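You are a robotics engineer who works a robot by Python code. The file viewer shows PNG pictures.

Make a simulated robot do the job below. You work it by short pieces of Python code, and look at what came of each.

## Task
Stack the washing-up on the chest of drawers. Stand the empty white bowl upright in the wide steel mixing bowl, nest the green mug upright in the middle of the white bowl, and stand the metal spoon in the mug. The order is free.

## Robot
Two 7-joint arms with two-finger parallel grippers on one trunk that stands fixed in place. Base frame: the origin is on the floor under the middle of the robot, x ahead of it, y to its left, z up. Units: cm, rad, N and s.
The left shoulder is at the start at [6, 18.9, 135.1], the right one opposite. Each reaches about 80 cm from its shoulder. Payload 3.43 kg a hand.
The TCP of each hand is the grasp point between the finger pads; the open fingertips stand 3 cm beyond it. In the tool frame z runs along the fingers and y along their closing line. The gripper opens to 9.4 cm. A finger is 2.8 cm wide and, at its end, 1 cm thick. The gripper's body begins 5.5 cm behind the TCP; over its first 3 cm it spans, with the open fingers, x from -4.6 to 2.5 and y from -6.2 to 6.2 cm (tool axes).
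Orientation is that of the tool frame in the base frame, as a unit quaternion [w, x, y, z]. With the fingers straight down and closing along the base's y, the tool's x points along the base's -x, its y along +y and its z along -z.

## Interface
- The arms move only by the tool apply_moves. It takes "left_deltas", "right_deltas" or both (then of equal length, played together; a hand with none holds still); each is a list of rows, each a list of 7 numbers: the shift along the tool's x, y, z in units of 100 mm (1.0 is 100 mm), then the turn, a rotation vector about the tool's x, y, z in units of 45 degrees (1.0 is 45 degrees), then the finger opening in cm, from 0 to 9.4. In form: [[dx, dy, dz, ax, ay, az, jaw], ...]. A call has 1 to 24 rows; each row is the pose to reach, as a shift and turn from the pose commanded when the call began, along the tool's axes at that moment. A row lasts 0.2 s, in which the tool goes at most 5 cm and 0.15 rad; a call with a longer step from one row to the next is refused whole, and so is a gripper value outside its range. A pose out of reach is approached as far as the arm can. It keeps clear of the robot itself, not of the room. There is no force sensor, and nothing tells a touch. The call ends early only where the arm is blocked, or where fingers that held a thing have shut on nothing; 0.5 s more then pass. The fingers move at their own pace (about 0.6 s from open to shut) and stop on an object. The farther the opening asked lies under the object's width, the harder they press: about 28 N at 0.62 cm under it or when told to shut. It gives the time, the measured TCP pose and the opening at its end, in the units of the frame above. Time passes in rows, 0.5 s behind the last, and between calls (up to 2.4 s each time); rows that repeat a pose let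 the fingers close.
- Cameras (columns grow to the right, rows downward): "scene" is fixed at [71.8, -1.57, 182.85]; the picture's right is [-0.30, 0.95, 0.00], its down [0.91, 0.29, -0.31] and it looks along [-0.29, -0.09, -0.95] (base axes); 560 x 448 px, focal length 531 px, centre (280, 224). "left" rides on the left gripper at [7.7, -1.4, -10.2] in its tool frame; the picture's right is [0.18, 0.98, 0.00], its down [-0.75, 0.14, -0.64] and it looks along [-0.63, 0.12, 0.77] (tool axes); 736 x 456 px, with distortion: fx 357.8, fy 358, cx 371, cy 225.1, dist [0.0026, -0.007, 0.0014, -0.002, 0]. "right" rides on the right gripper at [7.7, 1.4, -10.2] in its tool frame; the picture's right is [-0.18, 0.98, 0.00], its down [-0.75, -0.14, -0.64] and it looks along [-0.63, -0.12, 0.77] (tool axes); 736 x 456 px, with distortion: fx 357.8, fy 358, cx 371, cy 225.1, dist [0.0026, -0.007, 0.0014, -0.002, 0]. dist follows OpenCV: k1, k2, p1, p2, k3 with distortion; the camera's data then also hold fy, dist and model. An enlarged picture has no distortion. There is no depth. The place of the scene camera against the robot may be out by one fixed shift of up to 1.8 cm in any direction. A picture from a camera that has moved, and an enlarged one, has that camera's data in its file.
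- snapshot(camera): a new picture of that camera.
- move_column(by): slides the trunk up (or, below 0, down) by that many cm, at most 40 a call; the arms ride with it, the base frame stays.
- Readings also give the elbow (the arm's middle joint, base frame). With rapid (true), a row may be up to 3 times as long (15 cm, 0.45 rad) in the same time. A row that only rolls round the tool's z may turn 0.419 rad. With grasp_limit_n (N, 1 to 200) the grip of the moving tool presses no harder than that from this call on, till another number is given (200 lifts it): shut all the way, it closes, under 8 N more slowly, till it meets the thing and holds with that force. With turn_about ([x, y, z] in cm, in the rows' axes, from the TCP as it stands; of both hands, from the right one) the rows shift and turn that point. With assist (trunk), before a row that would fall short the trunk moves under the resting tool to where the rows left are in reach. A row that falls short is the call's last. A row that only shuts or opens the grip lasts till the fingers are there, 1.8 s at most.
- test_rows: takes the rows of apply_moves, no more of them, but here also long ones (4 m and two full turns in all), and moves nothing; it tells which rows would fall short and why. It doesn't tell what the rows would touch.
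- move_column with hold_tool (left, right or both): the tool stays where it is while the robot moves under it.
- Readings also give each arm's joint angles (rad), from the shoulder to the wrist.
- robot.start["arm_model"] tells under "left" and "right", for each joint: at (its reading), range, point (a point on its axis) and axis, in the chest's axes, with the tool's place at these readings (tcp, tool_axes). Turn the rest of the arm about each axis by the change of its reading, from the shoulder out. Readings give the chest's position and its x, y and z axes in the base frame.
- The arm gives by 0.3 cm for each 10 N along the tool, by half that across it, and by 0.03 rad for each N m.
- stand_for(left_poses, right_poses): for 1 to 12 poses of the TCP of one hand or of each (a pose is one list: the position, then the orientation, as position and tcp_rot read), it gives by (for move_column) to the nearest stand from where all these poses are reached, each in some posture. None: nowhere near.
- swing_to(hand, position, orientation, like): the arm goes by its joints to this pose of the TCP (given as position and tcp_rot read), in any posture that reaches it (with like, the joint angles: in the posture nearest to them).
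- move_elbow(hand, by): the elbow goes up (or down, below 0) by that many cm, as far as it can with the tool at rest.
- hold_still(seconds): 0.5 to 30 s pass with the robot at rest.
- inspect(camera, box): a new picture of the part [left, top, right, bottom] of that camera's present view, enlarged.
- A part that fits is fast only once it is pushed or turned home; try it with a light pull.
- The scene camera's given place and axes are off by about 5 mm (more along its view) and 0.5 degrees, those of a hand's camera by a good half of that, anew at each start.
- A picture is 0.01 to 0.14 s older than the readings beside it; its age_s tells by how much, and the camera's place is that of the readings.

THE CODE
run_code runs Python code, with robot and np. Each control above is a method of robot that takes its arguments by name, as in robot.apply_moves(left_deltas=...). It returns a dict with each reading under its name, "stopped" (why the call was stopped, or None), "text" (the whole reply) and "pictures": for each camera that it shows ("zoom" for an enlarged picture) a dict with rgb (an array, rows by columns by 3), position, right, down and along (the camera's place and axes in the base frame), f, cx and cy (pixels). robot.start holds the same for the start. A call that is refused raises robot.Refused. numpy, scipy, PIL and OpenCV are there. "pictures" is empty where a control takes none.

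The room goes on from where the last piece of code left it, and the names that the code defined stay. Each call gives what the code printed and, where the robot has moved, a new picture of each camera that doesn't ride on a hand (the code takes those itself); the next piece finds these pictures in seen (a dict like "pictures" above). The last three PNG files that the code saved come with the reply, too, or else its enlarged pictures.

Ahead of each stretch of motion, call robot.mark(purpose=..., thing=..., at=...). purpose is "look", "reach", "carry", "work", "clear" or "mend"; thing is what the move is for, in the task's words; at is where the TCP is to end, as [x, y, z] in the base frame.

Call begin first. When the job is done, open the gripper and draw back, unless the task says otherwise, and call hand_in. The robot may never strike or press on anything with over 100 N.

Request:
begin()

```text
The code runs in /workdir/runs/start0.
time: 0.0
left_position: [38.05, 16.22, 117.34]
left_tcp_rot: [-0.001, 0.0, 1.0, 0.0]
left_finger_gap: 9.41
left_joint angles: [-0.086, 0.354, 0.257, 2.093, 0.0, 0.438, 0.086]
left_elbow: [23.48, 17.39, 161.0]
right_position: [32.77, -11.92, 114.29]
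right_tcp_rot: [-0.001, 0.0, 1.0, 0.0]
right_finger_gap: 9.38
right_joint angles: [-0.253, 0.19, 0.574, 2.084, 0.0, 0.293, 0.253]
right_elbow: [22.13, -14.92, 159.71]
trunk travel left (down, up): [-92.3, 6.7]
chest position: [0.12, -0.01, 135.14]
chest axes: [[1.0, 0.0, -0.0013], [0.0, 1.0, -0.0001], [0.0013, 0.0001, 1.0]]
at 0 s; pictures: scene
```

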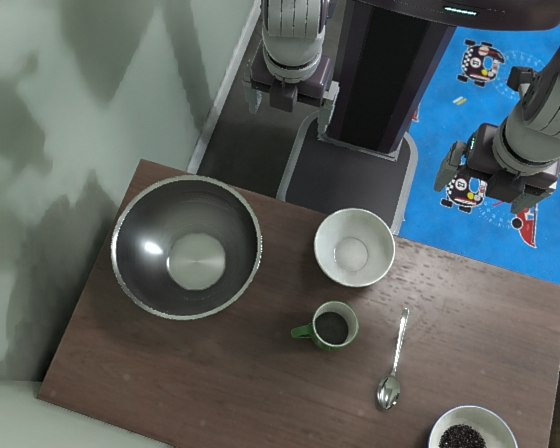

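```python
import numpy as np, cv2
from PIL import Image
print(robot.start.keys())
for k,v in robot.start.items():
    if k not in('pictures',): print(k, v)
P={}
for c in ['scene','left','right']:
    r=robot.snapshot(camera=c)
    p=r['pictures'][c]; P[c]=p
    print(c,{k:v for k,v in p.items() if k!='rgb'})
    Image.fromarray(p['rgb']).save(f'{c}0.png')
```

```text
dict_keys(['stopped', 'text', 'time', 'left_position', 'left_tcp_rot', 'left_finger_gap', 'left_joint angles', 'left_elbow', 'right_position', 'right_tcp_rot', 'right_finger_gap', 'right_joint angles', 'right_elbow', 'trunk travel left (down, up)', 'chest position', 'chest axes', 'pictures', 'arm_model'])
stopped None
text time: 0.0
left_position: [38.05, 16.22, 117.34]
left_tcp_rot: [-0.001, 0.0, 1.0, 0.0]
left_finger_gap: 9.41
left_joint angles: [-0.086, 0.354, 0.257, 2.093, 0.0, 0.438, 0.086]
left_elbow: [23.48, 17.39, 161.0]
right_position: [32.77, -11.92, 114.29]
right_tcp_rot: [-0.001, 0.0, 1.0, 0.0]
right_finger_gap: 9.38
right_joint angles: [-0.253, 0.19, 0.574, 2.084, 0.0, 0.293, 0.253]
right_elbow: [22.13, -14.92, 159.71]
trunk travel left (down, up): [-92.3, 6.7]
chest position: [0.12, -0.01, 135.14]
chest axes: [[1.0, 0.0, -0.0013], [0.0, 1.0, -0.0001], [0.0013, 0.0001, 1.0]]
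time 0.0
left_position [38.05, 16.22, 117.34]
left_tcp_rot [-0.001, 0.0, 1.0, 0.0]
left_finger_gap 9.41
left_joint angles [-0.086, 0.354, 0.257, 2.093, 0.0, 0.438, 0.086]
left_elbow [23.48, 17.39, 161.0]
right_position [32.77, -11.92, 114.29]
right_tcp_rot [-0.001, 0.0, 1.0, 0.0]
right_finger_gap 9.38
right_joint angles [-0.253, 0.19, 0.574, 2.084, 0.0, 0.293, 0.253]
right_elbow [22.13, -14.92, 159.71]
trunk travel left (down, up) [-92.3, 6.7]
chest position [0.12, -0.01, 135.14]
chest axes [[1.0, 0.0, -0.0013], [0.0, 1.0, -0.0001], [0.0013, 0.0001, 1.0]]
arm_model {'left': {'at': [-0.08517, 0.3536, 0.25726, 2.09195, 0.0, 0.4386, 0.08517], 'range': [[-2.25147, 2.25147], [-0.31416, 2.70526], [-0.45379, 1.65806], [0.03491, 2.56563], [-2.86234, 2.86234], [-2.00713, 0.95993], [-3.00197, 3.00197]], 'point': [[5.84, 18.87, -9.95], [5.83, 18.87, 0.05], [11.28, 18.4, 14.95], [23.17, 17.38, 25.98], [29.97, 16.8, 19.63], [37.78, 16.14, 2.99], [37.79, 16.14, -4.01]], 'axis': [[-0.0013, -0.0001, 1.0], [0.0851, 0.9964, 0.0002], [0.0851, 0.9964, 0.0002], [0.0851, 0.9964, 0.0002], [-0.4245, 0.0361, 0.9047], [0.0851, 0.9964, 0.0002], [-0.0016, -0.0001, 1.0]], 'slides': [False, False, False, False, False, False, False], 'tcp': [37.81, 16.14, -17.51], 'tool_axes': [[-1.0, 0.0001, -0.0016], [0.0001, 1.0, 0.0001], [0.0016, 0.0001, -1.0]]}, 'right': {'at': [-0.25237, 0.18989, 0.57386, 2.08427, -0.00035, 0.29339, 0.25272], 'range': [[-2.25147, 2.25147], [-0.31416, 2.70526], [-0.45379, 1.65806], [0.03491, 2.56563], [-2.86234, 2.86234], [-2.00713, 0.95993], [-3.00197, 3.00197]], 'point': [[5.84, -18.9, -9.95], [5.83, -18.9, 0.05], [8.71, -18.15, 15.64], [21.75, -14.79, 24.72], [27.4, -13.33, 17.45], [32.58, -12.0, -0.15], [32.59, -12.0, -7.15]], 'axis': [[0.0013, 0.0001, -1.0], [-0.2498, 0.9683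, -0.0002], [-0.2498, 0.9683, -0.0002], [-0.2498, 0.9683, -0.0002], [0.2814, 0.0724, -0.9569], [-0.2501, 0.9682, -0.0003], [0.0015, 0.0001, -1.0]], 'slides': [False, False, False, False, False, False, False], 'tcp': [32.61, -12.0, -20.65], 'tool_axes': [[-1.0, 0.0, -0.0015], [0.0, 1.0, 0.0001], [0.0015, 0.0001, -1.0]]}}
scene {'position': array([ 71.8 ,  -1.57, 182.85]), 'right': array([-0.3006,  0.9537,  0.    ]), 'down': array([ 0.9081,  0.2862, -0.3057]), 'along': array([-0.2916, -0.0919, -0.9521]), 'f': 530.8, 'cx': 280.0, 'cy': 224.0, 'age_s': 0.025}
left {'position': array([ 30.48,  14.74, 127.56]), 'right': array([-1.831e-01,  9.831e-01,  6.000e-04]), 'down': array([0.7542, 0.1401, 0.6414]), 'along': array([ 0.6305,  0.1179, -0.7671]), 'f': 357.8, 'cx': 371.0, 'cy': 225.1, 'fy': 358.0, 'dist': array([ 0.0026, -0.007 ,  0.0014, -0.002 ,  0.    ]), 'model': 'radial', 'age_s': 0.022}
right {'position': array([ 25.27, -10.38, 124.32]), 'right': array([ 0.1858,  0.9826, -0.0015]), 'down': array([ 0.7542, -0.1416,  0.6411]), 'along': array([ 0.6298, -0.1202, -0.7675]), 'f': 357.8, 'cx': 371.0, 'cy': 225.1, 'fy': 358.0, 'dist': array([ 0.0026, -0.007 ,  0.0014, -0.002 ,  0.    ]), 'model': 'radial', 'age_s': 0.026}
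at 0 s; pictures: scene0.png, left0.png, right0.png
```

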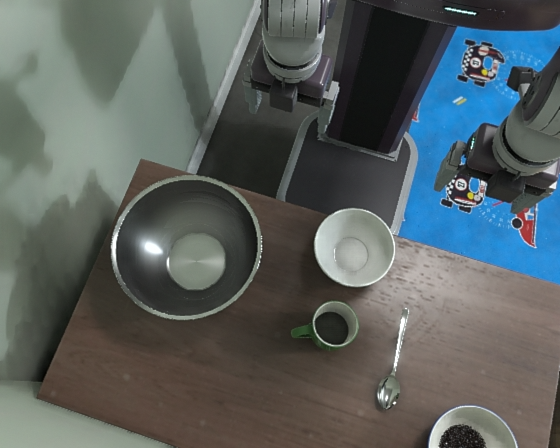

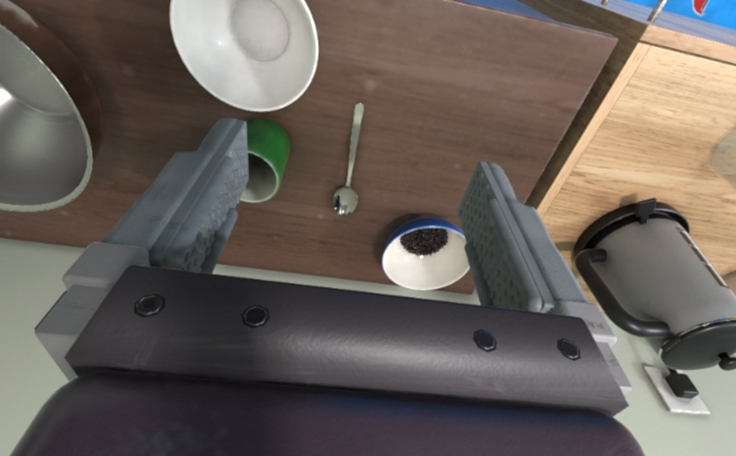

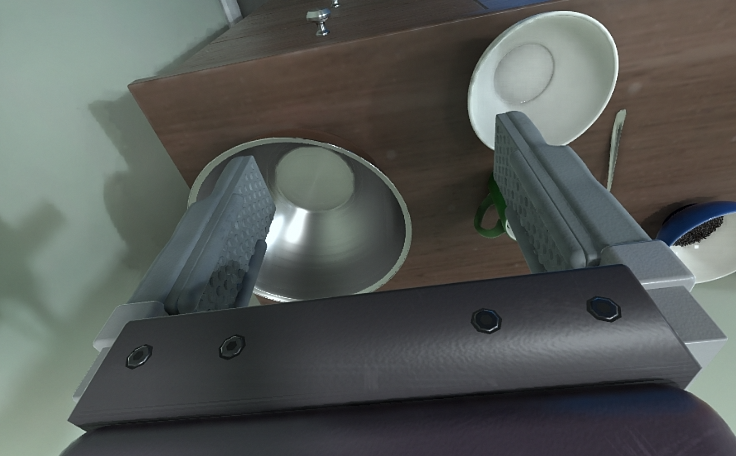

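```python
Z={}
def zoom(name,cam,box):
    r=robot.inspect(camera=cam,box=box)
    p=r['pictures']['zoom']; Z[name]=p
    Image.fromarray(p['rgb']).save(f'{name}.png')
    print(name,p['rgb'].shape,{k:v for k,v in p.items() if k!='rgb'})
    return p
zoom('s_steel','scene',[95,160,280,335]);
zoom('s_white','scene',[295,195,415,300]);
zoom('s_mug','scene',[280,290,430,420]);
```

```text
s_steel (448, 560, 3) {'position': array([ 71.8 ,  -1.57, 182.85]), 'right': array([-0.3006,  0.9537,  0.    ]), 'down': array([ 0.9081,  0.2862, -0.3057]), 'along': array([-0.2916, -0.0919, -0.9521]), 'f': 1358.8, 'cx': 516.8, 'cy': 163.8, 'age_s': 0.025}
s_white (448, 560, 3) {'position': array([ 71.8 ,  -1.57, 182.85]), 'right': array([-0.3006,  0.9537,  0.    ]), 'down': array([ 0.9081,  0.2862, -0.3057]), 'along': array([-0.2916, -0.0919, -0.9521]), 'f': 2264.6, 'cx': -40.0, 'cy': 123.7, 'age_s': 0.025}
s_mug (448, 560, 3) {'position': array([ 71.8 ,  -1.57, 182.85]), 'right': array([-0.3006,  0.9537,  0.    ]), 'down': array([ 0.9081,  0.2862, -0.3057]), 'along': array([-0.2916, -0.0919, -0.9521]), 'f': 1829.1, 'cx': 21.5, 'cy': -227.4, 'age_s': 0.025}
at 0 s; pictures: s_steel.png, s_white.png, s_mug.png
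```

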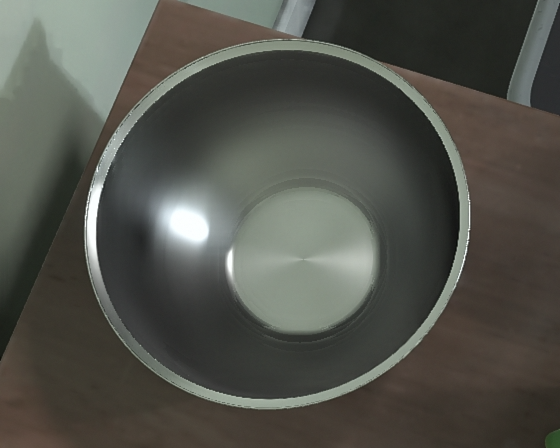

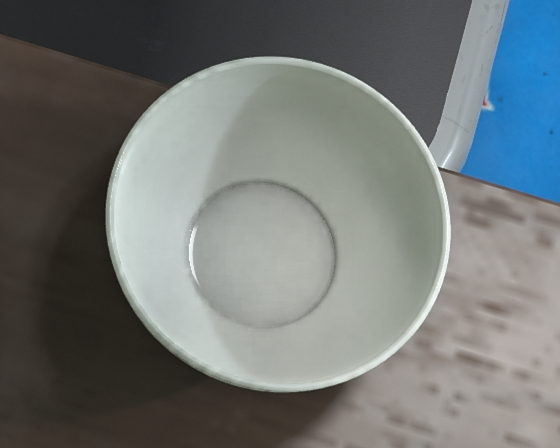

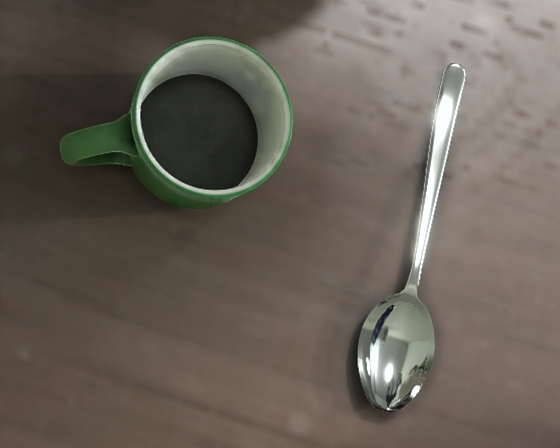

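```python
zoom('l_white','left',[150,0,340,125]);
zoom('l_mug','left',[215,90,405,225]);
zoom('r_white','right',[450,0,650,170]);
```

```text
l_white (454, 736, 3) {'position': array([ 30.48,  14.74, 127.56]), 'right': array([-1.831e-01,  9.831e-01,  6.000e-04]), 'down': array([0.7542, 0.1401, 0.6414]), 'along': array([ 0.6305,  0.1179, -0.7671]), 'f': 1294.0, 'cx': 822.8, 'cy': 816.1, 'age_s': 0.022}
l_mug (454, 736, 3) {'position': array([ 30.48,  14.74, 127.56]), 'right': array([-1.831e-01,  9.831e-01,  6.000e-04]), 'down': array([0.7542, 0.1401, 0.6414]), 'along': array([ 0.6305,  0.1179, -0.7671]), 'f': 1203.1, 'cx': 572.1, 'cy': 454.5, 'age_s': 0.022}
r_white (454, 736, 3) {'position': array([ 25.27, -10.38, 124.32]), 'right': array([ 0.1858,  0.9826, -0.0015]), 'down': array([ 0.7542, -0.1416,  0.6411]), 'along': array([ 0.6298, -0.1202, -0.7675]), 'f': 942.3, 'cx': -108.3, 'cy': 599.5, 'age_s': 0.026}
at 0 s; pictures: l_white.png, l_mug.png, r_white.png
```

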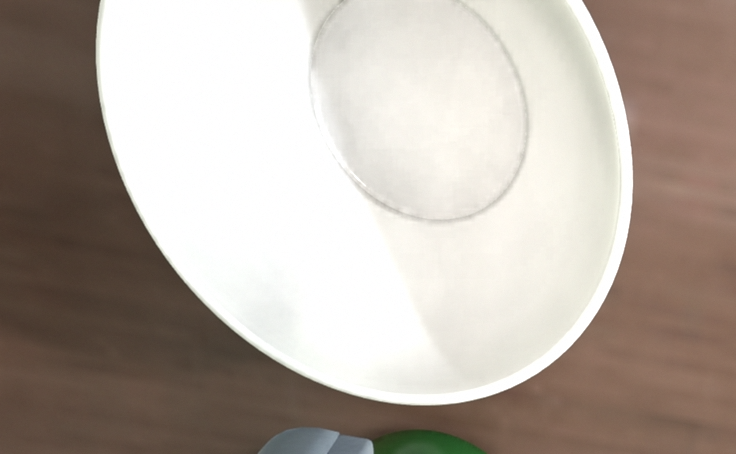

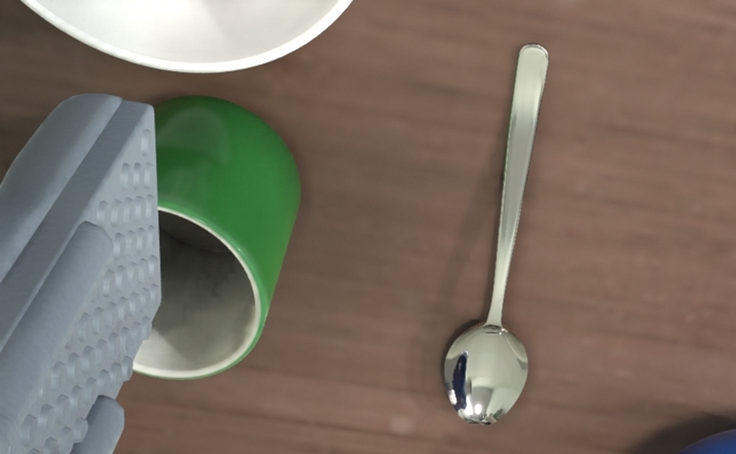

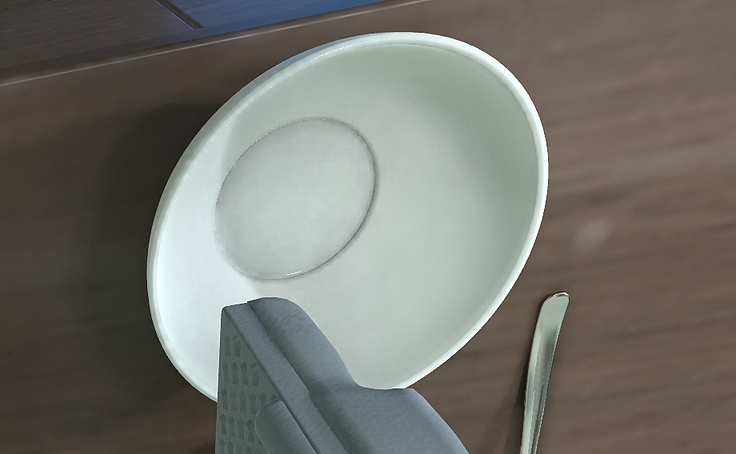

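```python
zoom('r_steel','right',[170,120,430,315]);
zoom('l_steel','left',[0,0,200,230]);
zoom('s_mug2','scene',[282,290,372,362]);
```

```text
r_steel (454, 736, 3) {'position': array([ 25.27, -10.38, 124.32]), 'right': array([ 0.1858,  0.9826, -0.0015]), 'down': array([ 0.7542, -0.1416,  0.6411]), 'along': array([ 0.6298, -0.1202, -0.7675]), 'f': 833.4, 'cx': 532.4, 'cy': 245.1, 'age_s': 0.026}
l_steel (454, 736, 3) {'position': array([ 30.48,  14.74, 127.56]), 'right': array([-1.831e-01,  9.831e-01,  6.000e-04]), 'down': array([0.7542, 0.1401, 0.6414]), 'along': array([ 0.6305,  0.1179, -0.7671]), 'f': 698.9, 'cx': 741.7, 'cy': 444.9, 'age_s': 0.022}
s_mug2 (448, 560, 3) {'position': array([ 71.8 ,  -1.57, 182.85]), 'right': array([-0.3006,  0.9537,  0.    ]), 'down': array([ 0.9081,  0.2862, -0.3057]), 'along': array([-0.2916, -0.0919, -0.9521]), 'f': 3302.6, 'cx': -12.4, 'cy': -410.7, 'age_s': 0.025}
at 0 s; pictures: r_steel.png, l_steel.png, s_mug2.png
```

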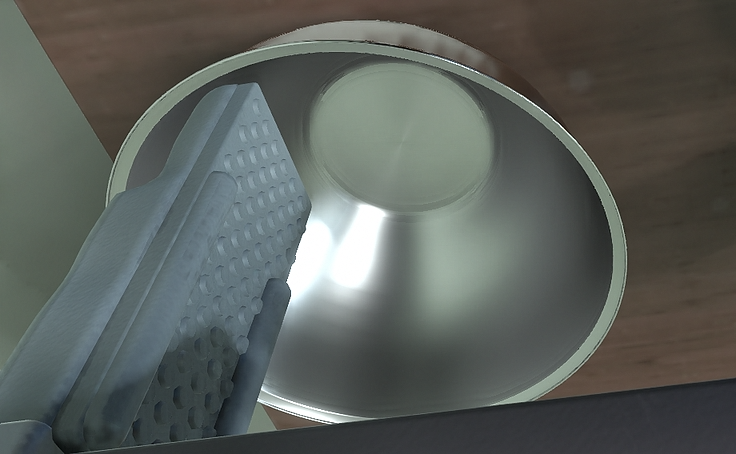

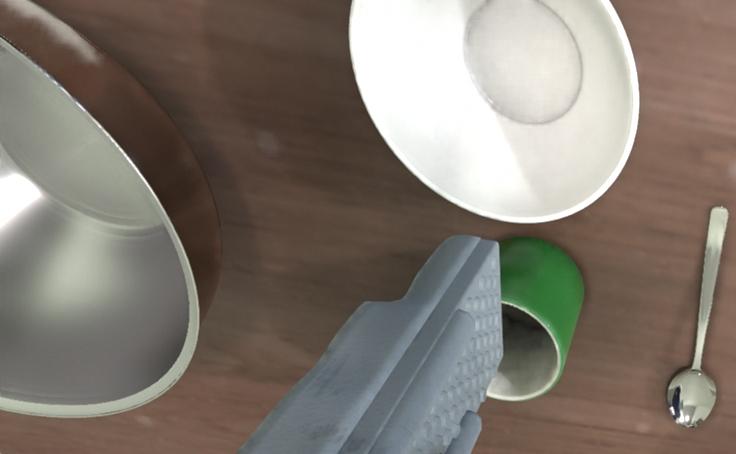

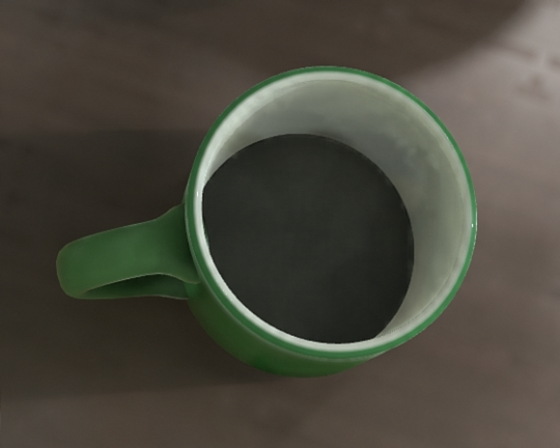

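```python
from scipy.optimize import least_squares
from scipy.spatial.transform import Rotation as R
def ray(p,uv):
    uv=np.array(uv,float)
    if 'dist' in p and p.get('dist') is not None:
        K=np.array([[p['f'],0,p['cx']],[0,p.get('fy',p['f']),p['cy']],[0,0,1]])
        x,y=cv2.undistortPoints(uv.reshape(1,1,2),K,np.array(p['dist'])).ravel()
    else:
        x=(uv[0]-p['cx'])/p['f'];y=(uv[1]-p['cy'])/p['f']
    d=np.array(p['along'])+x*np.array(p['right'])+y*np.array(p['down'])
    return np.array(p['position'],float),d/np.linalg.norm(d)
def proj(p,X):
    X=np.atleast_2d(X)-p['position']
    c=np.stack([X@p['right'],X@p['down'],X@p['along']],1)
    if 'dist' in p and p.get('dist') is not None:
        K=np.array([[p['f'],0,p['cx']],[0,p.get('fy',p['f']),p['cy']],[0,0,1]])
        return cv2.projectPoints(c,np.zeros(3),np.zeros(3),K,np.array(p['dist']))[0].reshape(-1,2)
    return np.stack([p['cx']+p['f']*c[:,0]/c[:,2],p['cy']+p['f']*c[:,1]/c[:,2]],1)
def onz(p,uv,z,sh=0):
    o,d=ray(p,uv); o=o+sh; return o+d*(z-o[2])/d[2]
def tri(obs):
    A=np.zeros((3,3));b=np.zeros(3);L=[]
    for p,uv in obs:
        o,d=ray(p,uv);M=np.eye(3)-np.outer(d,d);A+=M;b+=M@o;L.append((o,M))
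    X=np.linalg.solve(A,b)
    return X.round(2),[round(float(np.linalg.norm(M@(X-o))),2) for o,M in L]
def fitc(obs,x0,fixz=None):
    def res(x):
        z=x[2] if fixz is None else fixz
        out=[]
        for p,pts in obs:
            for uv in pts:
                out.append(np.linalg.norm(onz(p,uv,z)[:2]-x[:2])-x[3])
        return out
    s=least_squares(res,x0); return s.x.round(2),round(float(np.std(s.fun)),3)
print('handle tip L,R',tri([(Z['l_mug'],(534,45)),(Z['r_white'],(560,293))]))
print('handle tip all',tri([(Z['l_mug'],(534,45)),(Z['r_white'],(560,293)),(Z['s_mug'],(456,64))]))
print('bowl tip',tri([(Z['l_mug'],(481,424)),(Z['s_mug'],(388,411))]))
print('neck',tri([(Z['l_mug'],(494,322)),(Z['s_mug'],(411,288))]))
w_s=[(106,210),(130,132),(180,82),(270,56),(360,79),(420,133),(451,230),(430,305),(380,362),(290,392),(200,371),(135,303)]
w_l=[(96,50),(110,150),(160,252),(230,329),(320,386),(420,405),(520,384),(590,318),(633,180),(618,70)]
w_r=[(147,280),(160,200),(210,118),(290,58),(390,32),(480,49),(530,100),(548,170),(525,265),(470,340),(170,362)]
print('white rim LR',fitc([(Z['l_white'],w_l),(Z['r_white'],w_r)],[45,5,90,7]))
print('white rim all',fitc([(Z['l_white'],w_l),(Z['r_white'],w_r),(Z['s_white'],w_s)],[45,5,90,7]))
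wb_s=[(189,250),(215,195),(260,180),(310,199),(336,255),(315,308),(265,327)]
wb_l=[(311,70),(335,155),(390,209),(445,221),(500,197),(528,125),(505,50)]
wb_r=[(215,212),(250,147),(318,118),(360,135),(376,180),(350,243),(285,279),(235,265)]
print('white floor LR',fitc([(Z['l_white'],wb_l),(Z['r_white'],wb_r)],[45,5,85,3]))
print('white floor all',fitc([(Z['l_white'],wb_l),(Z['r_white'],wb_r),(Z['s_white'],wb_s)],[45,5,85,3]))
s_s=[(84,232),(100,158),(150,89),(215,50),(290,39),(380,62),(440,120),(471,215),(450,300),(400,363),(340,397),(268,410),(180,387),(115,324)]
s_l=[(20,50),(100,124),(160,203),(190,265),(200,320),(185,372),(140,404),(70,417),(10,411)]
s_r=[(107,195),(135,125),(200,72),(270,46),(345,40),(440,58),(520,95),(590,160),(627,255),(605,336),(550,389),(300,418)]
print('steel LR',fitc([(Z['l_steel'],s_l),(Z['r_steel'],s_r)],[50,-20,95,12]))
print('steel all',fitc([(Z['l_steel'],s_l),(Z['r_steel'],s_r),(Z['s_steel'],s_s)],[50,-20,95,12]))
print('steel floor centre',tri([(Z['r_steel'],(404,139)),(Z['s_steel'],(303,260))]))
m_s=[(185,205),(205,135),(255,87),(330,66),(410,89),(460,148),(477,220),(455,295),(405,342),(335,361),(255,339),(203,280)]
m_l=[(165,205),(215,230),(250,270),(263,315),(250,352),(220,373),(180,379),(140,373)]
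print('mug',fitc([(Z['l_mug'],m_l),(Z['s_mug2'],m_s)],[58,5,92,4]))
print('table corner near right',tri([(P['scene'],(141,159)),(P['right'],(128,86))]))
```

```text
handle tip L,R (array([47.83, 16.58, 82.01]), [0.19, 0.19])
handle tip all (array([48.89, 17.09, 80.11]), [0.48, 0.72, 0.5])
bowl tip (array([68.37, 17.44, 80.19]), [0.29, 0.29])
neck (array([61.94, 17.12, 80.53]), [0.21, 0.21])
white rim LR (array([41.32,  4.01, 87.9 ,  7.42]), 0.139)
white rim all (array([42.  ,  4.02, 86.82,  7.6 ]), 0.343)
white floor LR (array([41.26,  4.08, 82.48,  3.37]), 0.16)
white floor all (array([41.93,  4.12, 81.12,  3.42]), 0.359)
steel LR (array([ 51.43, -23.63,  93.14,  12.78]), 0.155)
steel all (array([ 52.41, -24.76,  91.93,  13.29]), 0.339)
steel floor centre (array([ 52.58, -24.71,  78.47]), [0.61, 0.61])
mug (array([57.61,  4.01, 88.72,  4.02]), 0.166)
table corner near right (array([ 34.79, -44.46,  77.64]), [0.45, 0.45])
at 0 s; pictures: none, as the robot has not moved
```

```python
zoom('s_rg','scene',[235,40,350,135]);
zoom('s_lg','scene',[425,110,560,220]);
zoom('l_blue','left',[360,195,500,305]);
```

```text
s_rg (448, 560, 3) {'position': array([ 71.8 ,  -1.57, 182.85]), 'right': array([-0.3006,  0.9537,  0.    ]), 'down': array([ 0.9081,  0.2862, -0.3057]), 'along': array([-0.2916, -0.0919, -0.9521]), 'f': 2503.0, 'cx': 221.1, 'cy': 867.7, 'age_s': 0.025}
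s_lg (448, 560, 3) {'position': array([ 71.8 ,  -1.57, 182.85]), 'right': array([-0.3006,  0.9537,  0.    ]), 'down': array([ 0.9081,  0.2862, -0.3057]), 'along': array([-0.2916, -0.0919, -0.9521]), 'f': 2161.7, 'cx': -580.4, 'cy': 464.3, 'age_s': 0.025}
l_blue (454, 736, 3) {'position': array([ 30.48,  14.74, 127.56]), 'right': array([-1.831e-01,  9.831e-01,  6.000e-04]), 'down': array([0.7542, 0.1401, 0.6414]), 'along': array([ 0.6305,  0.1179, -0.7671]), 'f': 1477.4, 'cx': 123.7, 'cy': 124.7, 'age_s': 0.022}
at 0 s; pictures: s_rg.png, s_lg.png, l_blue.png
```

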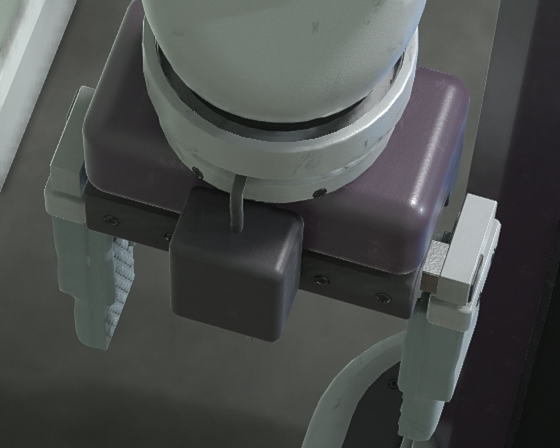

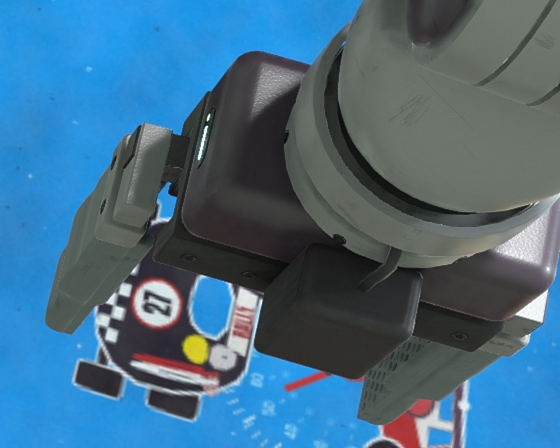

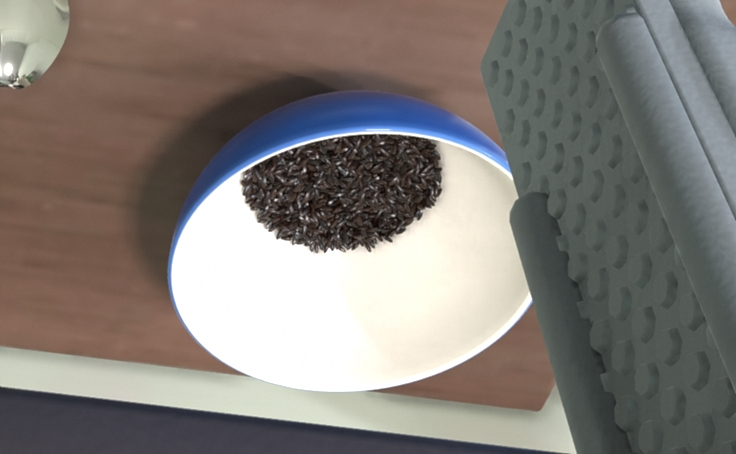

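```python
def Rq(q): return R.from_quat([q[1],q[2],q[3],q[0]])
S0=robot.start
for h,zn in(('left','s_lg'),('right','s_rg')):
    p=np.array(S0[h+'_position']);Rm=Rq(S0[h+'_tcp_rot'])
    for sx in(-1.4,1.4):
        for sy in(-4.7,4.7):
            X=p+Rm.apply([sx,sy,3.0])
            print(h,sx,sy,proj(Z[zn],X).round(0),proj(P[h],X).round(0))
zoom('l_f1','left',[190,100,290,200]);
zoom('l_f2','left',[430,140,530,240]);
```

```text
left -1.4 -4.7 [[ 73. 326.]] [[259. 175.]]
left -1.4 4.7 [[348. 405.]] [[467. 207.]]
left 1.4 -4.7 [[ 91. 254.]] [[258. 113.]]
left 1.4 4.7 [[362. 330.]] [[490. 153.]]
right -1.4 -4.7 [[127. 351.]] [[273. 208.]]
right -1.4 4.7 [[407. 430.]] [[483. 176.]]
right 1.4 -4.7 [[153. 278.]] [[249. 155.]]
right 1.4 4.7 [[432. 355.]] [[484. 114.]]
l_f1 (454, 736, 3) {'position': array([ 30.48,  14.74, 127.56]), 'right': array([-1.831e-01,  9.831e-01,  6.000e-04]), 'down': array([0.7542, 0.1401, 0.6414]), 'along': array([ 0.6305,  0.1179, -0.7671]), 'f': 1626.3, 'cx': 961.9, 'cy': 568.4, 'age_s': 0.022}
l_f2 (454, 736, 3) {'position': array([ 30.48,  14.74, 127.56]), 'right': array([-1.831e-01,  9.831e-01,  6.000e-04]), 'down': array([0.7542, 0.1401, 0.6414]), 'along': array([ 0.6305,  0.1179, -0.7671]), 'f': 1622.3, 'cx': -127.7, 'cy': 386.9, 'age_s': 0.022}
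at 0 s; pictures: l_f1.png, l_f2.png
```

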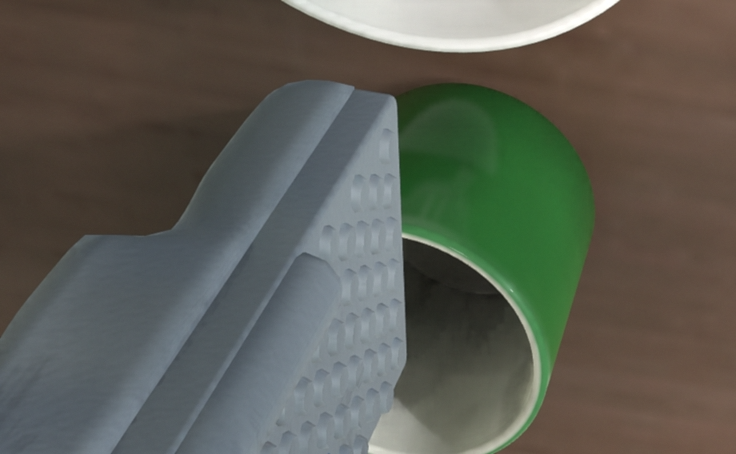

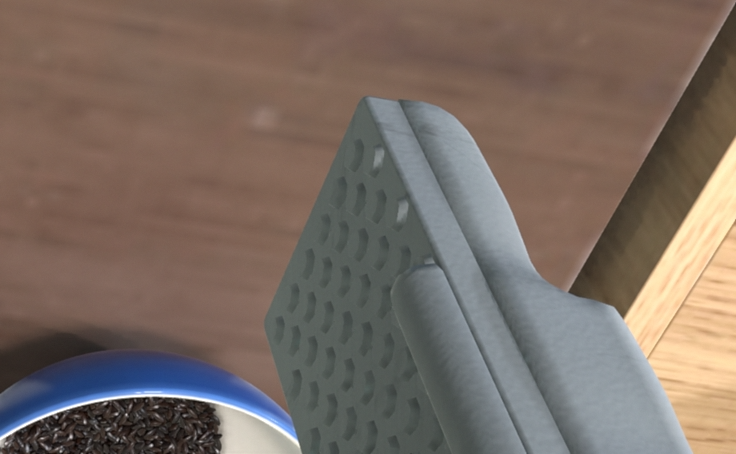

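```python
zoom('r_f1','right',[215,135,315,235]);
zoom('r_f2','right',[450,95,550,195]);
for k in Z: Z[k]['cam']={'s':'scene','l':'left','r':'right'}[k[0]]
for k in P: P[k]['cam']=k
```

```text
r_f1 (454, 736, 3) {'position': array([ 25.27, -10.38, 124.32]), 'right': array([ 0.1858,  0.9826, -0.0015]), 'down': array([ 0.7542, -0.1416,  0.6411]), 'along': array([ 0.6298, -0.1202, -0.7675]), 'f': 1626.3, 'cx': 848.5, 'cy': 409.3, 'age_s': 0.026}
r_f2 (454, 736, 3) {'position': array([ 25.27, -10.38, 124.32]), 'right': array([ 0.1858,  0.9826, -0.0015]), 'down': array([ 0.7542, -0.1416,  0.6411]), 'along': array([ 0.6298, -0.1202, -0.7675]), 'f': 1618.3, 'cx': -217.5, 'cy': 590.6, 'age_s': 0.026}
at 0 s; pictures: r_f1.png, r_f2.png
```

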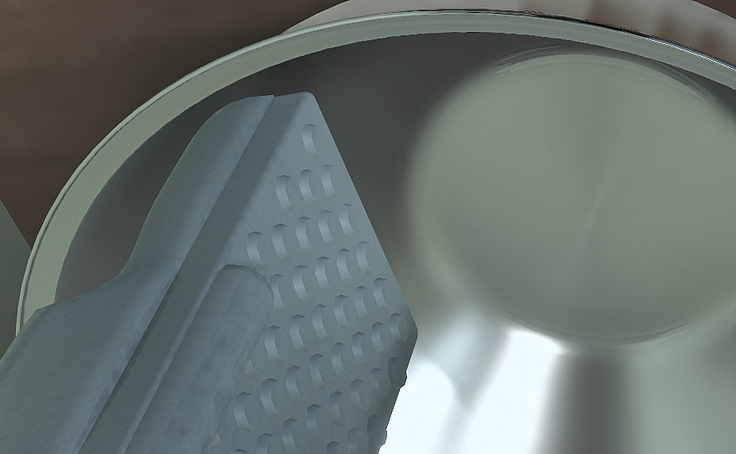

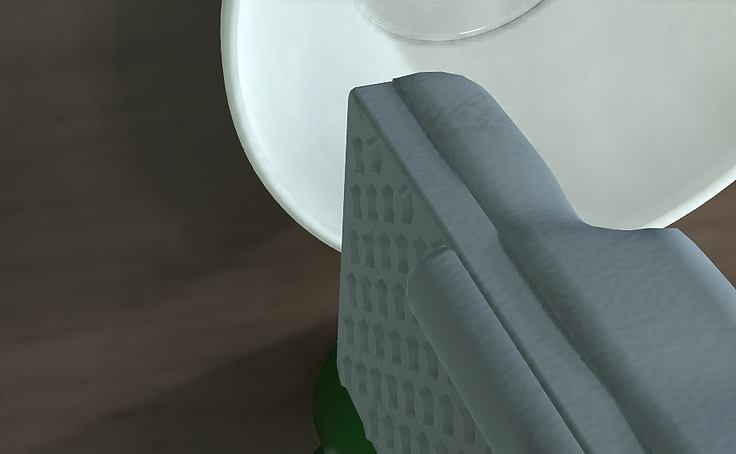

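```python
CI={'scene':0,'left':1,'right':2}
def cor(p,C):
    c=C[CI[p['cam']]]
    A=np.stack([p['right'],p['down'],p['along']],1)
    q=dict(p); q['position']=np.array(p['position'])+A@c[:3]
    B=A@R.from_rotvec(c[3:]).as_matrix()
    q['right'],q['down'],q['along']=B.T
    return q
pose0={h:(np.array(S0[h+'_position']),Rq(S0[h+'_tcp_rot'])) for h in('left','right')}
tips=[('left',1,-1,Z['l_f1'],(396,94)),('left',-1,-1,Z['l_f1'],(407,361)),('left',1,1,Z['l_f2'],(364,95)),('left',-1,1,Z['l_f2'],(263,323)),
('right',1,-1,Z['r_f1'],(311,91)),('right',-1,-1,Z['r_f1'],(419,333)),('right',1,1,Z['r_f2'],(349,88)),('right',-1,1,Z['r_f2'],(336,369)),
('right',-1,-1,Z['s_rg'],(107,350)),('right',-1,1,Z['s_rg'],(398,434)),('right',1,-1,Z['s_rg'],(134,277)),('left',-1,-1,Z['s_lg'],(71,335)),('left',-1,1,Z['s_lg'],(358,418))]
screws=[('left',-1,1,P['left'],(149.5,305)),('left',-1,0,P['left'],(256,316)),('left',1,0,P['left'],(485,340)),('left',1,1,P['left'],(568.5,349)),
('right',-1,1,P['right'],(139,356)),('right',-1,0,P['right'],(232,346)),('right',1,0,P['right'],(486,321)),('right',1,1,P['right'],(604,309))]
circ={'wrim':([(Z['l_white'],w_l),(Z['r_white'],w_r),(Z['s_white'],w_s)],[42,4,87,7.5]),
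'wfloor':([(Z['l_white'],wb_l),(Z['r_white'],wb_r),(Z['s_white'],wb_s)],[42,4,81,3.4]),
'srim':([(Z['l_steel'],s_l),(Z['r_steel'],s_r),(Z['s_steel'],s_s)],[52,-24,92,13]),
'mrim':([(Z['l_mug'],m_l),(Z['s_mug2'],m_s)],[57.6,4,88.7,4])}
pts={'htip':[(Z['l_mug'],(534,45)),(Z['r_white'],(560,293)),(Z['s_mug'],(456,64))],
'btip':[(Z['l_mug'],(481,424)),(Z['s_mug'],(388,411))],
'neck':[(Z['l_mug'],(494,322)),(Z['s_mug'],(411,288))],
'sfloor':[(Z['r_steel'],(404,139)),(Z['s_steel'],(303,260))],
'corner':[(P['scene'],(141,159)),(P['right'],(128,86))]}
def BA(verbose=True):
    x0=np.concatenate([np.zeros(18),[1.35,3.0,2.5,1.9,3.7,-4.5]]+[np.array(v[1],float) for v in circ.values()]+[tri(v)[0] for v in pts.values()])
    def res(x):
        C=x[:18].reshape(3,6); g=x[18:24]; out=[]
        out+=list(C[0,:3]/np.array([1.0,1.0,1.3]))+list(C[0,3:]/0.007)
        for i in(1,2): out+=list(C[i,:3]/0.3)+list(C[i,3:]/0.005)
        out+=[(g[0]-1.4)/0.1,(g[1]-3)/0.05]
        cache={}
        def cc(p):
            if id(p) not in cache: cache[id(p)]=cor(p,C)
            return cache[id(p)]
        def err(p,X,uv,s):
            o,d=ray(cc(p),uv); v=X-o; return list((v-d*(v@d))/s)
        for h,sx,sy,p,uv in tips:
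            X=pose0[h][0]+pose0[h][1].apply([sx*g[0],sy*4.7,g[1]])
            out+=err(p,X,uv,0.12 if p['cam']=='scene' else 0.025)
        for h,sy,i,p,uv in screws:
            X=pose0[h][0]+pose0[h][1].apply([g[2],sy*g[3+i],g[5]])
            out+=err(p,X,uv,0.02)
        k=24
        for n,(obs,_) in circ.items():
            c=x[k:k+4];k+=4
            for p,ps in obs:
                for uv in ps: out.append((np.linalg.norm(onz(cc(p),uv,c[2])[:2]-c[:2])-c[3])/0.1)
        for n,obs in pts.items():
            X=x[k:k+3];k+=3
            for p,uv in obs: out+=err(p,X,uv,0.15)
        return np.array(out)
    s=least_squares(res,x0,loss='soft_l1')
    x=s.x; sd=np.sqrt(np.diag(np.linalg.pinv(s.jac.T@s.jac)))
    C=x[:18].reshape(3,6); O={}
    k=24
    if verbose: print(C.round(3),x[18:24].round(2),'rms',np.sqrt(np.mean(s.fun**2)))
    for n in circ: O[n]=x[k:k+4]; print(n,x[k:k+4].round(2),sd[k:k+4].round(2));k+=4
    for n in pts: O[n]=x[k:k+3]; print(n,x[k:k+3].round(2),sd[k:k+3].round(2));k+=3
    return C,O
np.set_printoptions(suppress=True,linewidth=160)
C,O=BA()
```

```text
[[ 0.193 -0.667  2.03  -0.004  0.005 -0.004]
 [ 0.419 -0.276 -0.049 -0.002  0.002  0.   ]
 [-0.277 -0.096  0.424 -0.001 -0.    -0.004]] [ 1.35  2.99  2.38  2.12  3.87 -6.29] rms 0.6009442705524038
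wrim [41.72  4.1  86.48  7.52] [0.1  0.05 0.18 0.03]
wfloor [41.72  4.18 80.77  3.42] [0.11 0.06 0.23 0.03]
srim [ 52.01 -24.12  92.16  13.01] [0.11 0.12 0.17 0.06]
mrim [56.87  4.36 89.27  4.  ] [0.12 0.07 0.19 0.03]
htip [48.54 17.11 80.03] [0.16 0.13 0.34]
btip [67.35 17.66 81.03] [0.23 0.16 0.37]
neck [61.07 17.34 81.32] [0.2  0.14 0.38]
sfloor [ 52.02 -24.15  79.42] [0.18 0.21 0.39]
corner [ 34.84 -43.02  79.22] [0.15 0.34 0.48]
at 0 s; pictures: none, as the robot has not moved
```

```python
def zoom(name,cam,box,save=True):
    r=robot.inspect(camera=cam,box=box)
    p=r['pictures']['zoom']; p['cam']=cam; Z[name]=p
    if save: Image.fromarray(p['rgb']).save(f'{name}.png')
    return p
def snap(name,cam,save=True):
    p=robot.snapshot(camera=cam)['pictures'][cam]; p['cam']=cam; Z[name]=p
    if save: Image.fromarray(p['rgb']).save(f'{name}.png')
    return p
K=lambda p:cor(p,C)
zoom('r_handle','right',[445,165,545,250])
zoom('r_wedge','right',[455,5,575,95])
print('wall',onz(K(P['scene']),(258,12),0),onz(K(P['scene']),(196,172),0))
print('table',[onz(K(P['scene']),uv,79.7).round(1) for uv in [(141,159),(38,398),(559,283),(175,447)]])
def onplane(p,uv,p0,n):
    o,d=ray(p,uv); return o+d*((np.array(p0)-o)@n)/(d@n)
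pl,Rl=pose0['left']
for uv in [(127,265),(583,318),(66,357),(628,405),(80,376),(610,418),(91,241),(63,281),(35,329),(177,152)]:
    print(uv,Rl.inv().apply(onplane(K(P['left']),uv,pl+Rl.apply([2.3,0,0]),Rl.apply([1,0,0]))-pl).round(2))
# dark disc in the mug
dk=[(205,185),(240,148),(300,133),(360,152),(400,195),(414,245),(405,295),(378,335)]
for z in (80,81,82,83,84,85): print(z,fitc([(K(Z['s_mug2']),dk)],[57,4,z,3.5],fixz=z))
print('steel floor',fitc([(K(Z['s_steel']),[(232,260),(255,205),(305,187),(355,205),(377,255),(355,312),(300,333),(252,314)])],[52,-24,80,5],fixz=80))
# plane sweep on wood
def ortho(p,z,xr,yr,s=0.1):
    xs=np.arange(*xr,s);ys=np.arange(*yr,s)
    X,Y=np.meshgrid(xs,ys,indexing='ij')
    uv=proj(K(p),np.stack([X.ravel(),Y.ravel(),np.full(X.size,z)],1)).astype(np.float32).reshape(*X.shape,2)
    return cv2.remap(p['rgb'],uv[...,0],uv[...,1],cv2.INTER_LINEAR)
def hp(im):
    g=np.log(im.astype(np.float32).mean(2)+5); g=cv2.GaussianBlur(g,(0,0),1.5)-cv2.GaussianBlur(g,(0,0),8); return (g-g.mean())/g.std()
for z in np.arange(78.4,81.3,0.2):
    a,b,c=[hp(ortho(P[k],z,(43,53),(-10,-5))) for k in('left','right','scene')]
    a2,b2=[hp(ortho(P[k],z,(38,55),(21,32))) for k in('left','right')]
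    print(round(z,1),(a*b).mean().round(2),(a*c).mean().round(2),(b*c).mean().round(2),(a2*b2).mean().round(2))
```

```text
wall [-68.60883585 -54.40722429   0.        ] [  5.75753721 -53.81693948   0.        ]
table [array([ 35. , -42.8,  79.7]), array([ 84.6, -42.7,  79.7]), array([34.6, 44.3, 79.7]), array([ 84.8, -16.1,  79.7])]
(127, 265) [ 2.3  -4.66 -5.44]
(583, 318) [ 2.3   4.66 -5.41]
(66, 357) [ 2.3  -4.61 -7.28]
(628, 405) [ 2.3   4.63 -7.26]
(80, 376) [ 2.3  -4.27 -7.54]
(610, 418) [ 2.3   4.13 -7.52]
(91, 241) [ 2.3  -5.55 -4.96]
(63, 281) [ 2.3  -5.45 -5.95]
(35, 329) [ 2.3  -5.28 -6.89]
(177, 152) [ 2.3  -5.37 -1.39]
80 (array([56.79,  4.41, 80.  ,  3.43]), 0.015)
81 (array([56.92,  4.35, 81.  ,  3.39]), 0.015)
82 (array([57.06,  4.28, 82.  ,  3.36]), 0.015)
83 (array([57.19,  4.22, 83.  ,  3.33]), 0.015)
84 (array([57.33,  4.16, 84.05,  3.29]), 0.015)
85 (array([57.47,  4.1 , 85.  ,  3.26]), 0.014)
steel floor (array([ 51.99, -24.08, 178.51,   5.68]), 0.102)
78.4 0.02 0.03 0.13 0.03
78.6 0.01 -0.01 0.19 0.04
78.8 -0.01 -0.04 0.29 0.05
79.0 -0.01 -0.05 0.44 0.05
79.2 -0.01 -0.06 0.62 0.05
79.4 -0.02 -0.07 0.77 0.04
79.6 -0.02 -0.09 0.83 0.03
79.8 -0.03 -0.13 0.74 0.03
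80.0 -0.05 -0.19 0.55 0.03
80.2 -0.07 -0.25 0.38 0.04
80.4 -0.09 -0.32 0.3 0.04
80.6 -0.12 -0.37 0.28 0.04
80.8 -0.14 -0.41 0.3 0.03
81.0 -0.18 -0.43 0.32 0.03
81.2 -0.22 -0.43 0.32 0.03
at 0 s; pictures: r_handle.png, r_wedge.png
```

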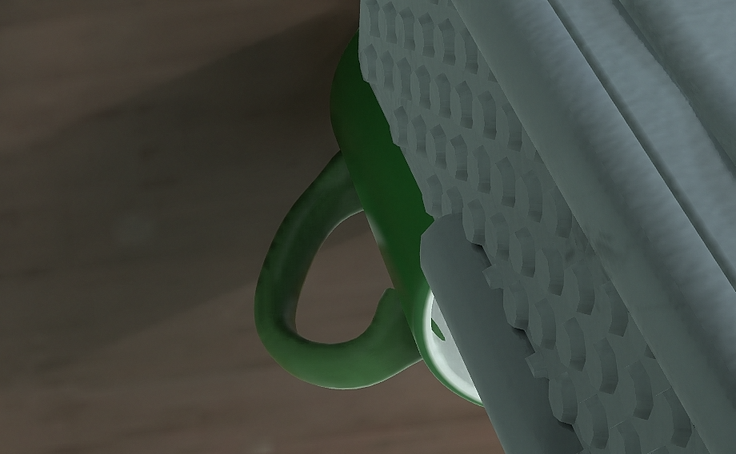

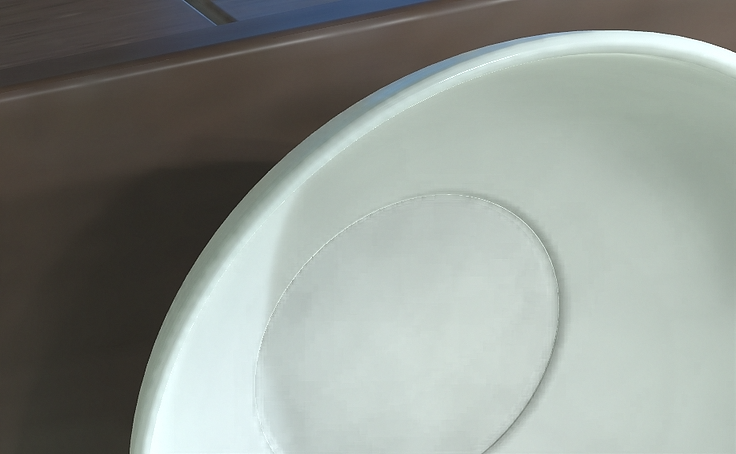

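```python
TZ=79.6
mc=np.array([56.87,4.36,0])
ht=onz(K(Z['s_mug2']),(57,272),86.3); v=ht-mc; az=np.arctan2(v[1],v[0]); print('handle az',np.degrees(az),np.hypot(*v[:2]))
u=np.array([np.cos(az),np.sin(az),0]);n=np.array([-u[1],u[0],0])
for uv,off in [((340,151),-.6),((300,198),-.6),((270,245),-.6),((254,310),-.3),((275,360),.3),((345,389),.6),((420,360),.6),((331,110),0)]:
    X=onplane(K(Z['r_handle']),uv,mc+n*off,n); print(uv,round((X-mc)@u,2),round(X[2]-TZ,2))
print('mug base near edge',[ (z,round(np.linalg.norm(onz(K(Z['l_mug']),(270,126),z)[:2]-mc[:2]),2)) for z in (79.6,80.2,81,82)])
R0=R.from_matrix(np.diag([-1.,1,-1]))
def ori(yaw=0,pitch=0,lean=0):
    # yaw about z; pitch>0: fingers point forward; lean>0: fingers point to +y (hand leans to -y)
    return R.from_euler('z',yaw,degrees=True)*R.from_euler('x',lean,degrees=True)*R.from_euler('y',-pitch,degrees=True)*R0
def qof(Rm):
    q=Rm.as_quat(); return [float(q[3]),float(q[0]),float(q[1]),float(q[2])]
def pose(p,Rm): return [float(a) for a in p]+qof(Rm)
AM=S0['arm_model']
def fk(h,q,cz):
    m=AM[h];Rm=np.eye(3);t=np.zeros(3);J=[]
    for i in range(7):
        a=np.array(m['axis'][i]);a=a/np.linalg.norm(a);pt=np.array(m['point'][i])
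        J.append(Rm@pt+t)
        Ri=R.from_rotvec(a*(q[i]-m['at'][i])).as_matrix()
        t=Rm@(pt-Ri@pt)+t;Rm=Rm@Ri
    o=np.array([0.12,0,cz])
    return Rm@np.array(m['tcp'])+t+o,R.from_matrix(Rm@np.array(m['tool_axes']).T),np.array(J)+o
def ik(h,p,Rm,q0,cz):
    lo,hi=np.array(AM[h]['range']).T;q0=np.clip(q0,lo+.031,hi-.031)
    def res(q):
        a,b,_=fk(h,q,cz);return np.concatenate([a-p,30*(b*Rm.inv()).as_rotvec(),0.15*(q-q0)])
    s=least_squares(res,q0,bounds=(lo+.03,hi-.03));return s.x,np.linalg.norm(s.fun[:6])
for cz in(135,125,120):
    q=np.array(S0['right_joint angles']);print('cz',cz)
    for nm,p,Rm in[('bowl',[37.9,-2.6,87.6],ori(-30,0,17)),('bowlup',[44,-16,103],ori(-40,0,17)),('bowlpl',[46,-29,88.5],ori(-50,0,14)),('mug',[56.9,4.4,88],ori(-15,20)),('mugup',[55,-10,105],ori(-25,20)),('mugpl',[52,-24,90],ori(-35,20))]:
        q,e=ik('right',np.array(p),Rm,q,cz);print(nm,q.round(2),round(e,2),fk('right',q,cz)[2][3].round(0))
    q=np.array(S0['left_joint angles'])
    for nm,p,Rm in[('spoon',[53,17.2,83],ori(0,28)),('spoonmid',[53,0,108],ori(45,0)),('spoonup',[52,-22,108],ori(90,-37)),('spoonin',[52,-22,96],ori(90,-37))]:
        q,e=ik('left',np.array(p),Rm,q,cz);print(nm,q.round(2),round(e,2),fk('left',q,cz)[2][3].round(0))
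print(robot.stand_for(right_poses=[pose([37.9,-2.6,87.6],ori(-30,0,17)),pose([46,-29,88.5],ori(-50,0,14)),pose([56.9,4.4,88],ori(-15,20)),pose([52,-24,90],ori(-35,20))],left_poses=[pose([53,17.2,83],ori(0,28))]*2+[pose([52,-22,96],ori(90,-37))]*2)['text'])
```

```text
handle az -62.139422486957855 7.591929481607694
(340, 151) 3.73 1.13
(300, 198) 5.19 2.08
(270, 245) 6.38 3.23
(254, 310) 7.43 4.93
(275, 360) 7.48 6.38
(345, 389) 6.12 8.2
(420, 360) 4.16 8.46
(331, 110) 3.6 -1.47
mug base near edge [(79.6, np.float64(3.6)), (80.2, np.float64(3.9)), (81, np.float64(4.3)), (82, np.float64(4.81))]
cz 135
bowl [-0.37  1.26  0.44  1.55 -0.51 -0.38  1.39] 0.0 [ 34.  -8. 134.]
bowlup [ 0.05  0.94  0.11  2.   -1.2  -0.25  1.86] 0.01 [ 34. -20. 149.]
bowlpl [ 0.35  1.48 -0.02  1.57 -1.55 -0.21  2.08] 0.0 [ 36. -30. 135.]
mug [-0.52  1.87 -0.21  0.79 -0.52  0.5   1.21] 0.01 [ 33.  -4. 126.]
mugup [-0.27  1.07  0.02  1.61 -0.91  0.28  1.57] 0.0 [ 34. -11. 147.]
mugpl [ 0.03  1.12  0.76  0.93 -1.4   0.19  1.95] 0.01 [ 34. -20. 134.]
spoon [-0.04  1.58  0.25  1.17  0.06 -0.35 -0.02] 0.0 [ 36.  18. 127.]
spoonmid [-0.38  1.1   0.01  1.29  0.    0.74  1.17] 0.0 [ 34.   8. 146.]
spoonup [-0.55  1.33 -0.02  0.99  0.92  0.7   1.44] 0.0 [ 33.   2. 140.]
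spoonin [-0.55  1.78 -0.12  0.59  0.88  0.72  1.49] 0.0 [ 32.   3. 127.]
cz 125
bowl [-0.37  0.95  0.41  1.85 -0.58 -0.34  1.46] 0.01 [ 33.  -8. 134.]
bowlup [ 0.05  0.71 -0.04  2.17 -2.03 -0.26  2.71] 0.01 [ 29. -20. 147.]
bowlpl [ 0.35  1.1   0.12  1.73 -1.84 -0.22  2.38] 0.0 [ 34. -29. 134.]
mug [-0.52  1.47 -0.13  1.17 -0.59  0.45  1.29] 0.01 [ 34.  -3. 127.]
mugup [-0.27  0.88 -0.12  1.75 -0.58  0.42  1.22] 0.0 [ 31. -12. 144.]
mugpl [ 0.03  0.79  0.77  1.21 -1.17  0.21  1.71] 0.01 [ 33. -20. 133.]
spoon [-0.04  1.2   0.36  1.46  0.06 -0.37 -0.01] 0.0 [ 37.  17. 128.]
spoonmid [-0.38  0.89  0.02  1.31  0.    0.92  1.17] 0.0 [ 31.   9. 142.]
spoonup [-0.55  1.1  -0.01  1.07  0.81  0.78  1.59] 0.0 [ 31.   3. 137.]
spoonin [-0.55  1.36  0.03  0.91  0.93  0.69  1.43] 0.0 [ 33.   2. 128.]
cz 120
bowl [-0.37  0.84  0.3   2.01 -0.67 -0.3   1.56] 0.01 [ 32.  -9. 134.]
bowlup [ 0.06  0.65 -0.21  2.28 -2.28 -0.33  2.97] 0.71 [ 25. -20. 146.]
bowlpl [ 0.35  1.07 -0.1   1.94 -2.05 -0.24  2.6 ] 0.0 [ 33. -29. 134.]
mug [-0.52  1.38 -0.23  1.33 -0.56  0.47  1.26] 0.01 [ 33.  -3. 126.]
mugup [-0.27  0.85 -0.26  1.82 -0.47  0.52  1.09] 0.0 [ 29. -13. 142.]
mugpl [ 0.03  0.73  0.56  1.46 -1.1   0.21  1.65] 0.01 [ 33. -20. 133.]
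spoon [-0.04  1.04  0.38  1.58  0.06 -0.33 -0.02] 0.0 [ 36.  18. 127.]
spoonmid [-0.38  0.89 -0.21  1.5   0.    0.93  1.17] 1.5 [ 29.  10. 140.]
spoonup [-0.55  1.13 -0.24  1.19  0.75  0.85  1.68] 0.0 [ 30.   4. 134.]
spoonin [-0.55  1.32 -0.17  1.12  0.9   0.71  1.47] 0.0 [ 33.   2. 127.]
by: -20.0
at 0 s; pictures: scene
```

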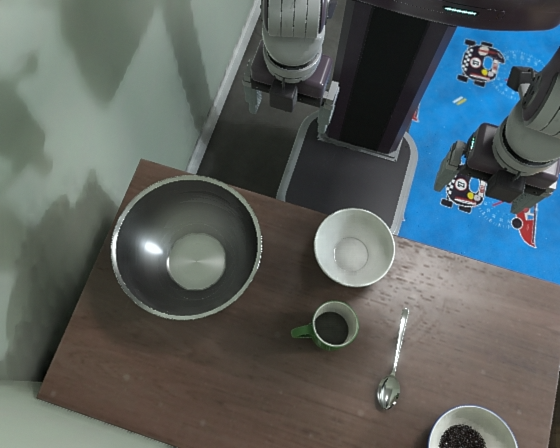

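```python
from scipy.spatial.transform import Slerp
ST=dict(S0)
CMD={h:(np.array(S0[h+'_position'],float),Rq(S0[h+'_tcp_rot'])) for h in('left','right')}
def rows_for(h,seq,base=None):
    p0,Rb=base or CMD[h]; out=[]
    for p,Rm,j in seq:
        out.append([float(a) for a in list(Rb.inv().apply(np.array(p,float)-p0)/10)+list((Rb.inv()*Rm).as_rotvec()/(np.pi/4))+[j]])
    return out
def test(h,seq):
    return robot.test_rows(**{h+'_deltas':rows_for(h,seq)})['text']
sr=[([41.7,-3.5,87.6],ori(0,0,17),3),([42,-5,103],ori(0,0,17),3),([50,-31,103],ori(-15,0,14),3),([50,-31,88.5],ori(-15,0,14),3),([50,-32,100],ori(-15,0,14),3),([55,4.4,100],ori(-15,20),9),([56.9,4.4,88],ori(-15,20),9),([56,0,105],ori(-15,20),9),([52,-24,105],ori(-45,20),9),([52,-24,90],ori(-45,20),9)]
print(test('right',sr))
sl=[([53,17.2,83],ori(0,28),4),([53,17.2,95],ori(0,28),4),([53,0,108],ori(45,0),4),([52,-22,108],ori(90,-37),4),([52,-22,96],ori(90,-37),4)]
print(test('left',sl))
for h,s in(('right',sr),('left',sl)):
    q=np.array(S0[h+'_joint angles']);pp,RR=CMD[h]
    for p,Rm,j in s:
        sp=Slerp([0,1],R.concatenate([RR,Rm]))
        for t in np.linspace(0.1,1,10): q,e=ik(h,pp+(np.array(p)-pp)*t,sp(t),q,135)
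        pp,RR=np.array(p),Rm
        print(h,p,q.round(2),round(e,2),robot.stand_for(**{h+'_poses':[pose(p,Rm)]})['text'])
```

```text
every row is in reach
every row is in reach
right [41.7, -3.5, 87.6] [-0.26  1.05  1.05  0.75  0.93  0.36 -0.63] 0.0 by: 0.0
right [42, -5, 103] [-0.22  0.49  1.05  1.22  0.75  0.43 -0.48] 0.0 by: 0.0
right [50, -31, 103] [ 0.38  0.81  0.75  0.96  0.39  0.69 -0.42] 0.0 by: 0.0
right [50, -31, 88.5] [ 0.38  1.34  0.62  0.64  0.42  0.62 -0.47] 0.0 by: -20.0
right [50, -32, 100] [ 0.4   0.91  0.73  0.89  0.39  0.68 -0.45] 0.0 by: -10.0
right [55, 4.4, 100] [-0.54  1.03  0.71  0.68 -0.5   0.53  1.21] 0.0 by: -10.0
right [56.9, 4.4, 88] [-0.52  1.7   0.29  0.35 -0.44  0.6   1.12] 0.0 by: -30.0
right [56, 0, 105] [-0.45  0.83  0.74  0.86 -0.48  0.5   1.11] 0.0 by: -10.0
right [52, -24, 105] [ 0.    0.53  1.04  1.02 -0.69  0.39  1.41] 0.0 by: 0.0
right [52, -24, 90] [ 0.    1.06  1.03  0.58 -0.87  0.32  1.59] 0.0 by: -10.0
left [53, 17.2, 83] [-0.04  1.59  0.23  1.18  0.06 -0.35 -0.02] 0.0 by: -10.0
left [53, 17.2, 95] [-0.04  1.17  0.29  1.56  0.06 -0.37 -0.01] 0.0 by: 0.0
left [53, 0, 108] [-0.45  1.16 -0.22  1.59  2.83 -0.55 -1.65] 5.52 by: 0.0
left [52, -22, 108] [-0.55  1.45 -0.26  1.12  0.93  0.69  1.43] 0.0 by: -10.0
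left [52, -22, 96] [-0.55  1.85 -0.25  0.66  0.89  0.72  1.49] 0.0 by: -20.0
at 0 s; pictures: scene
```

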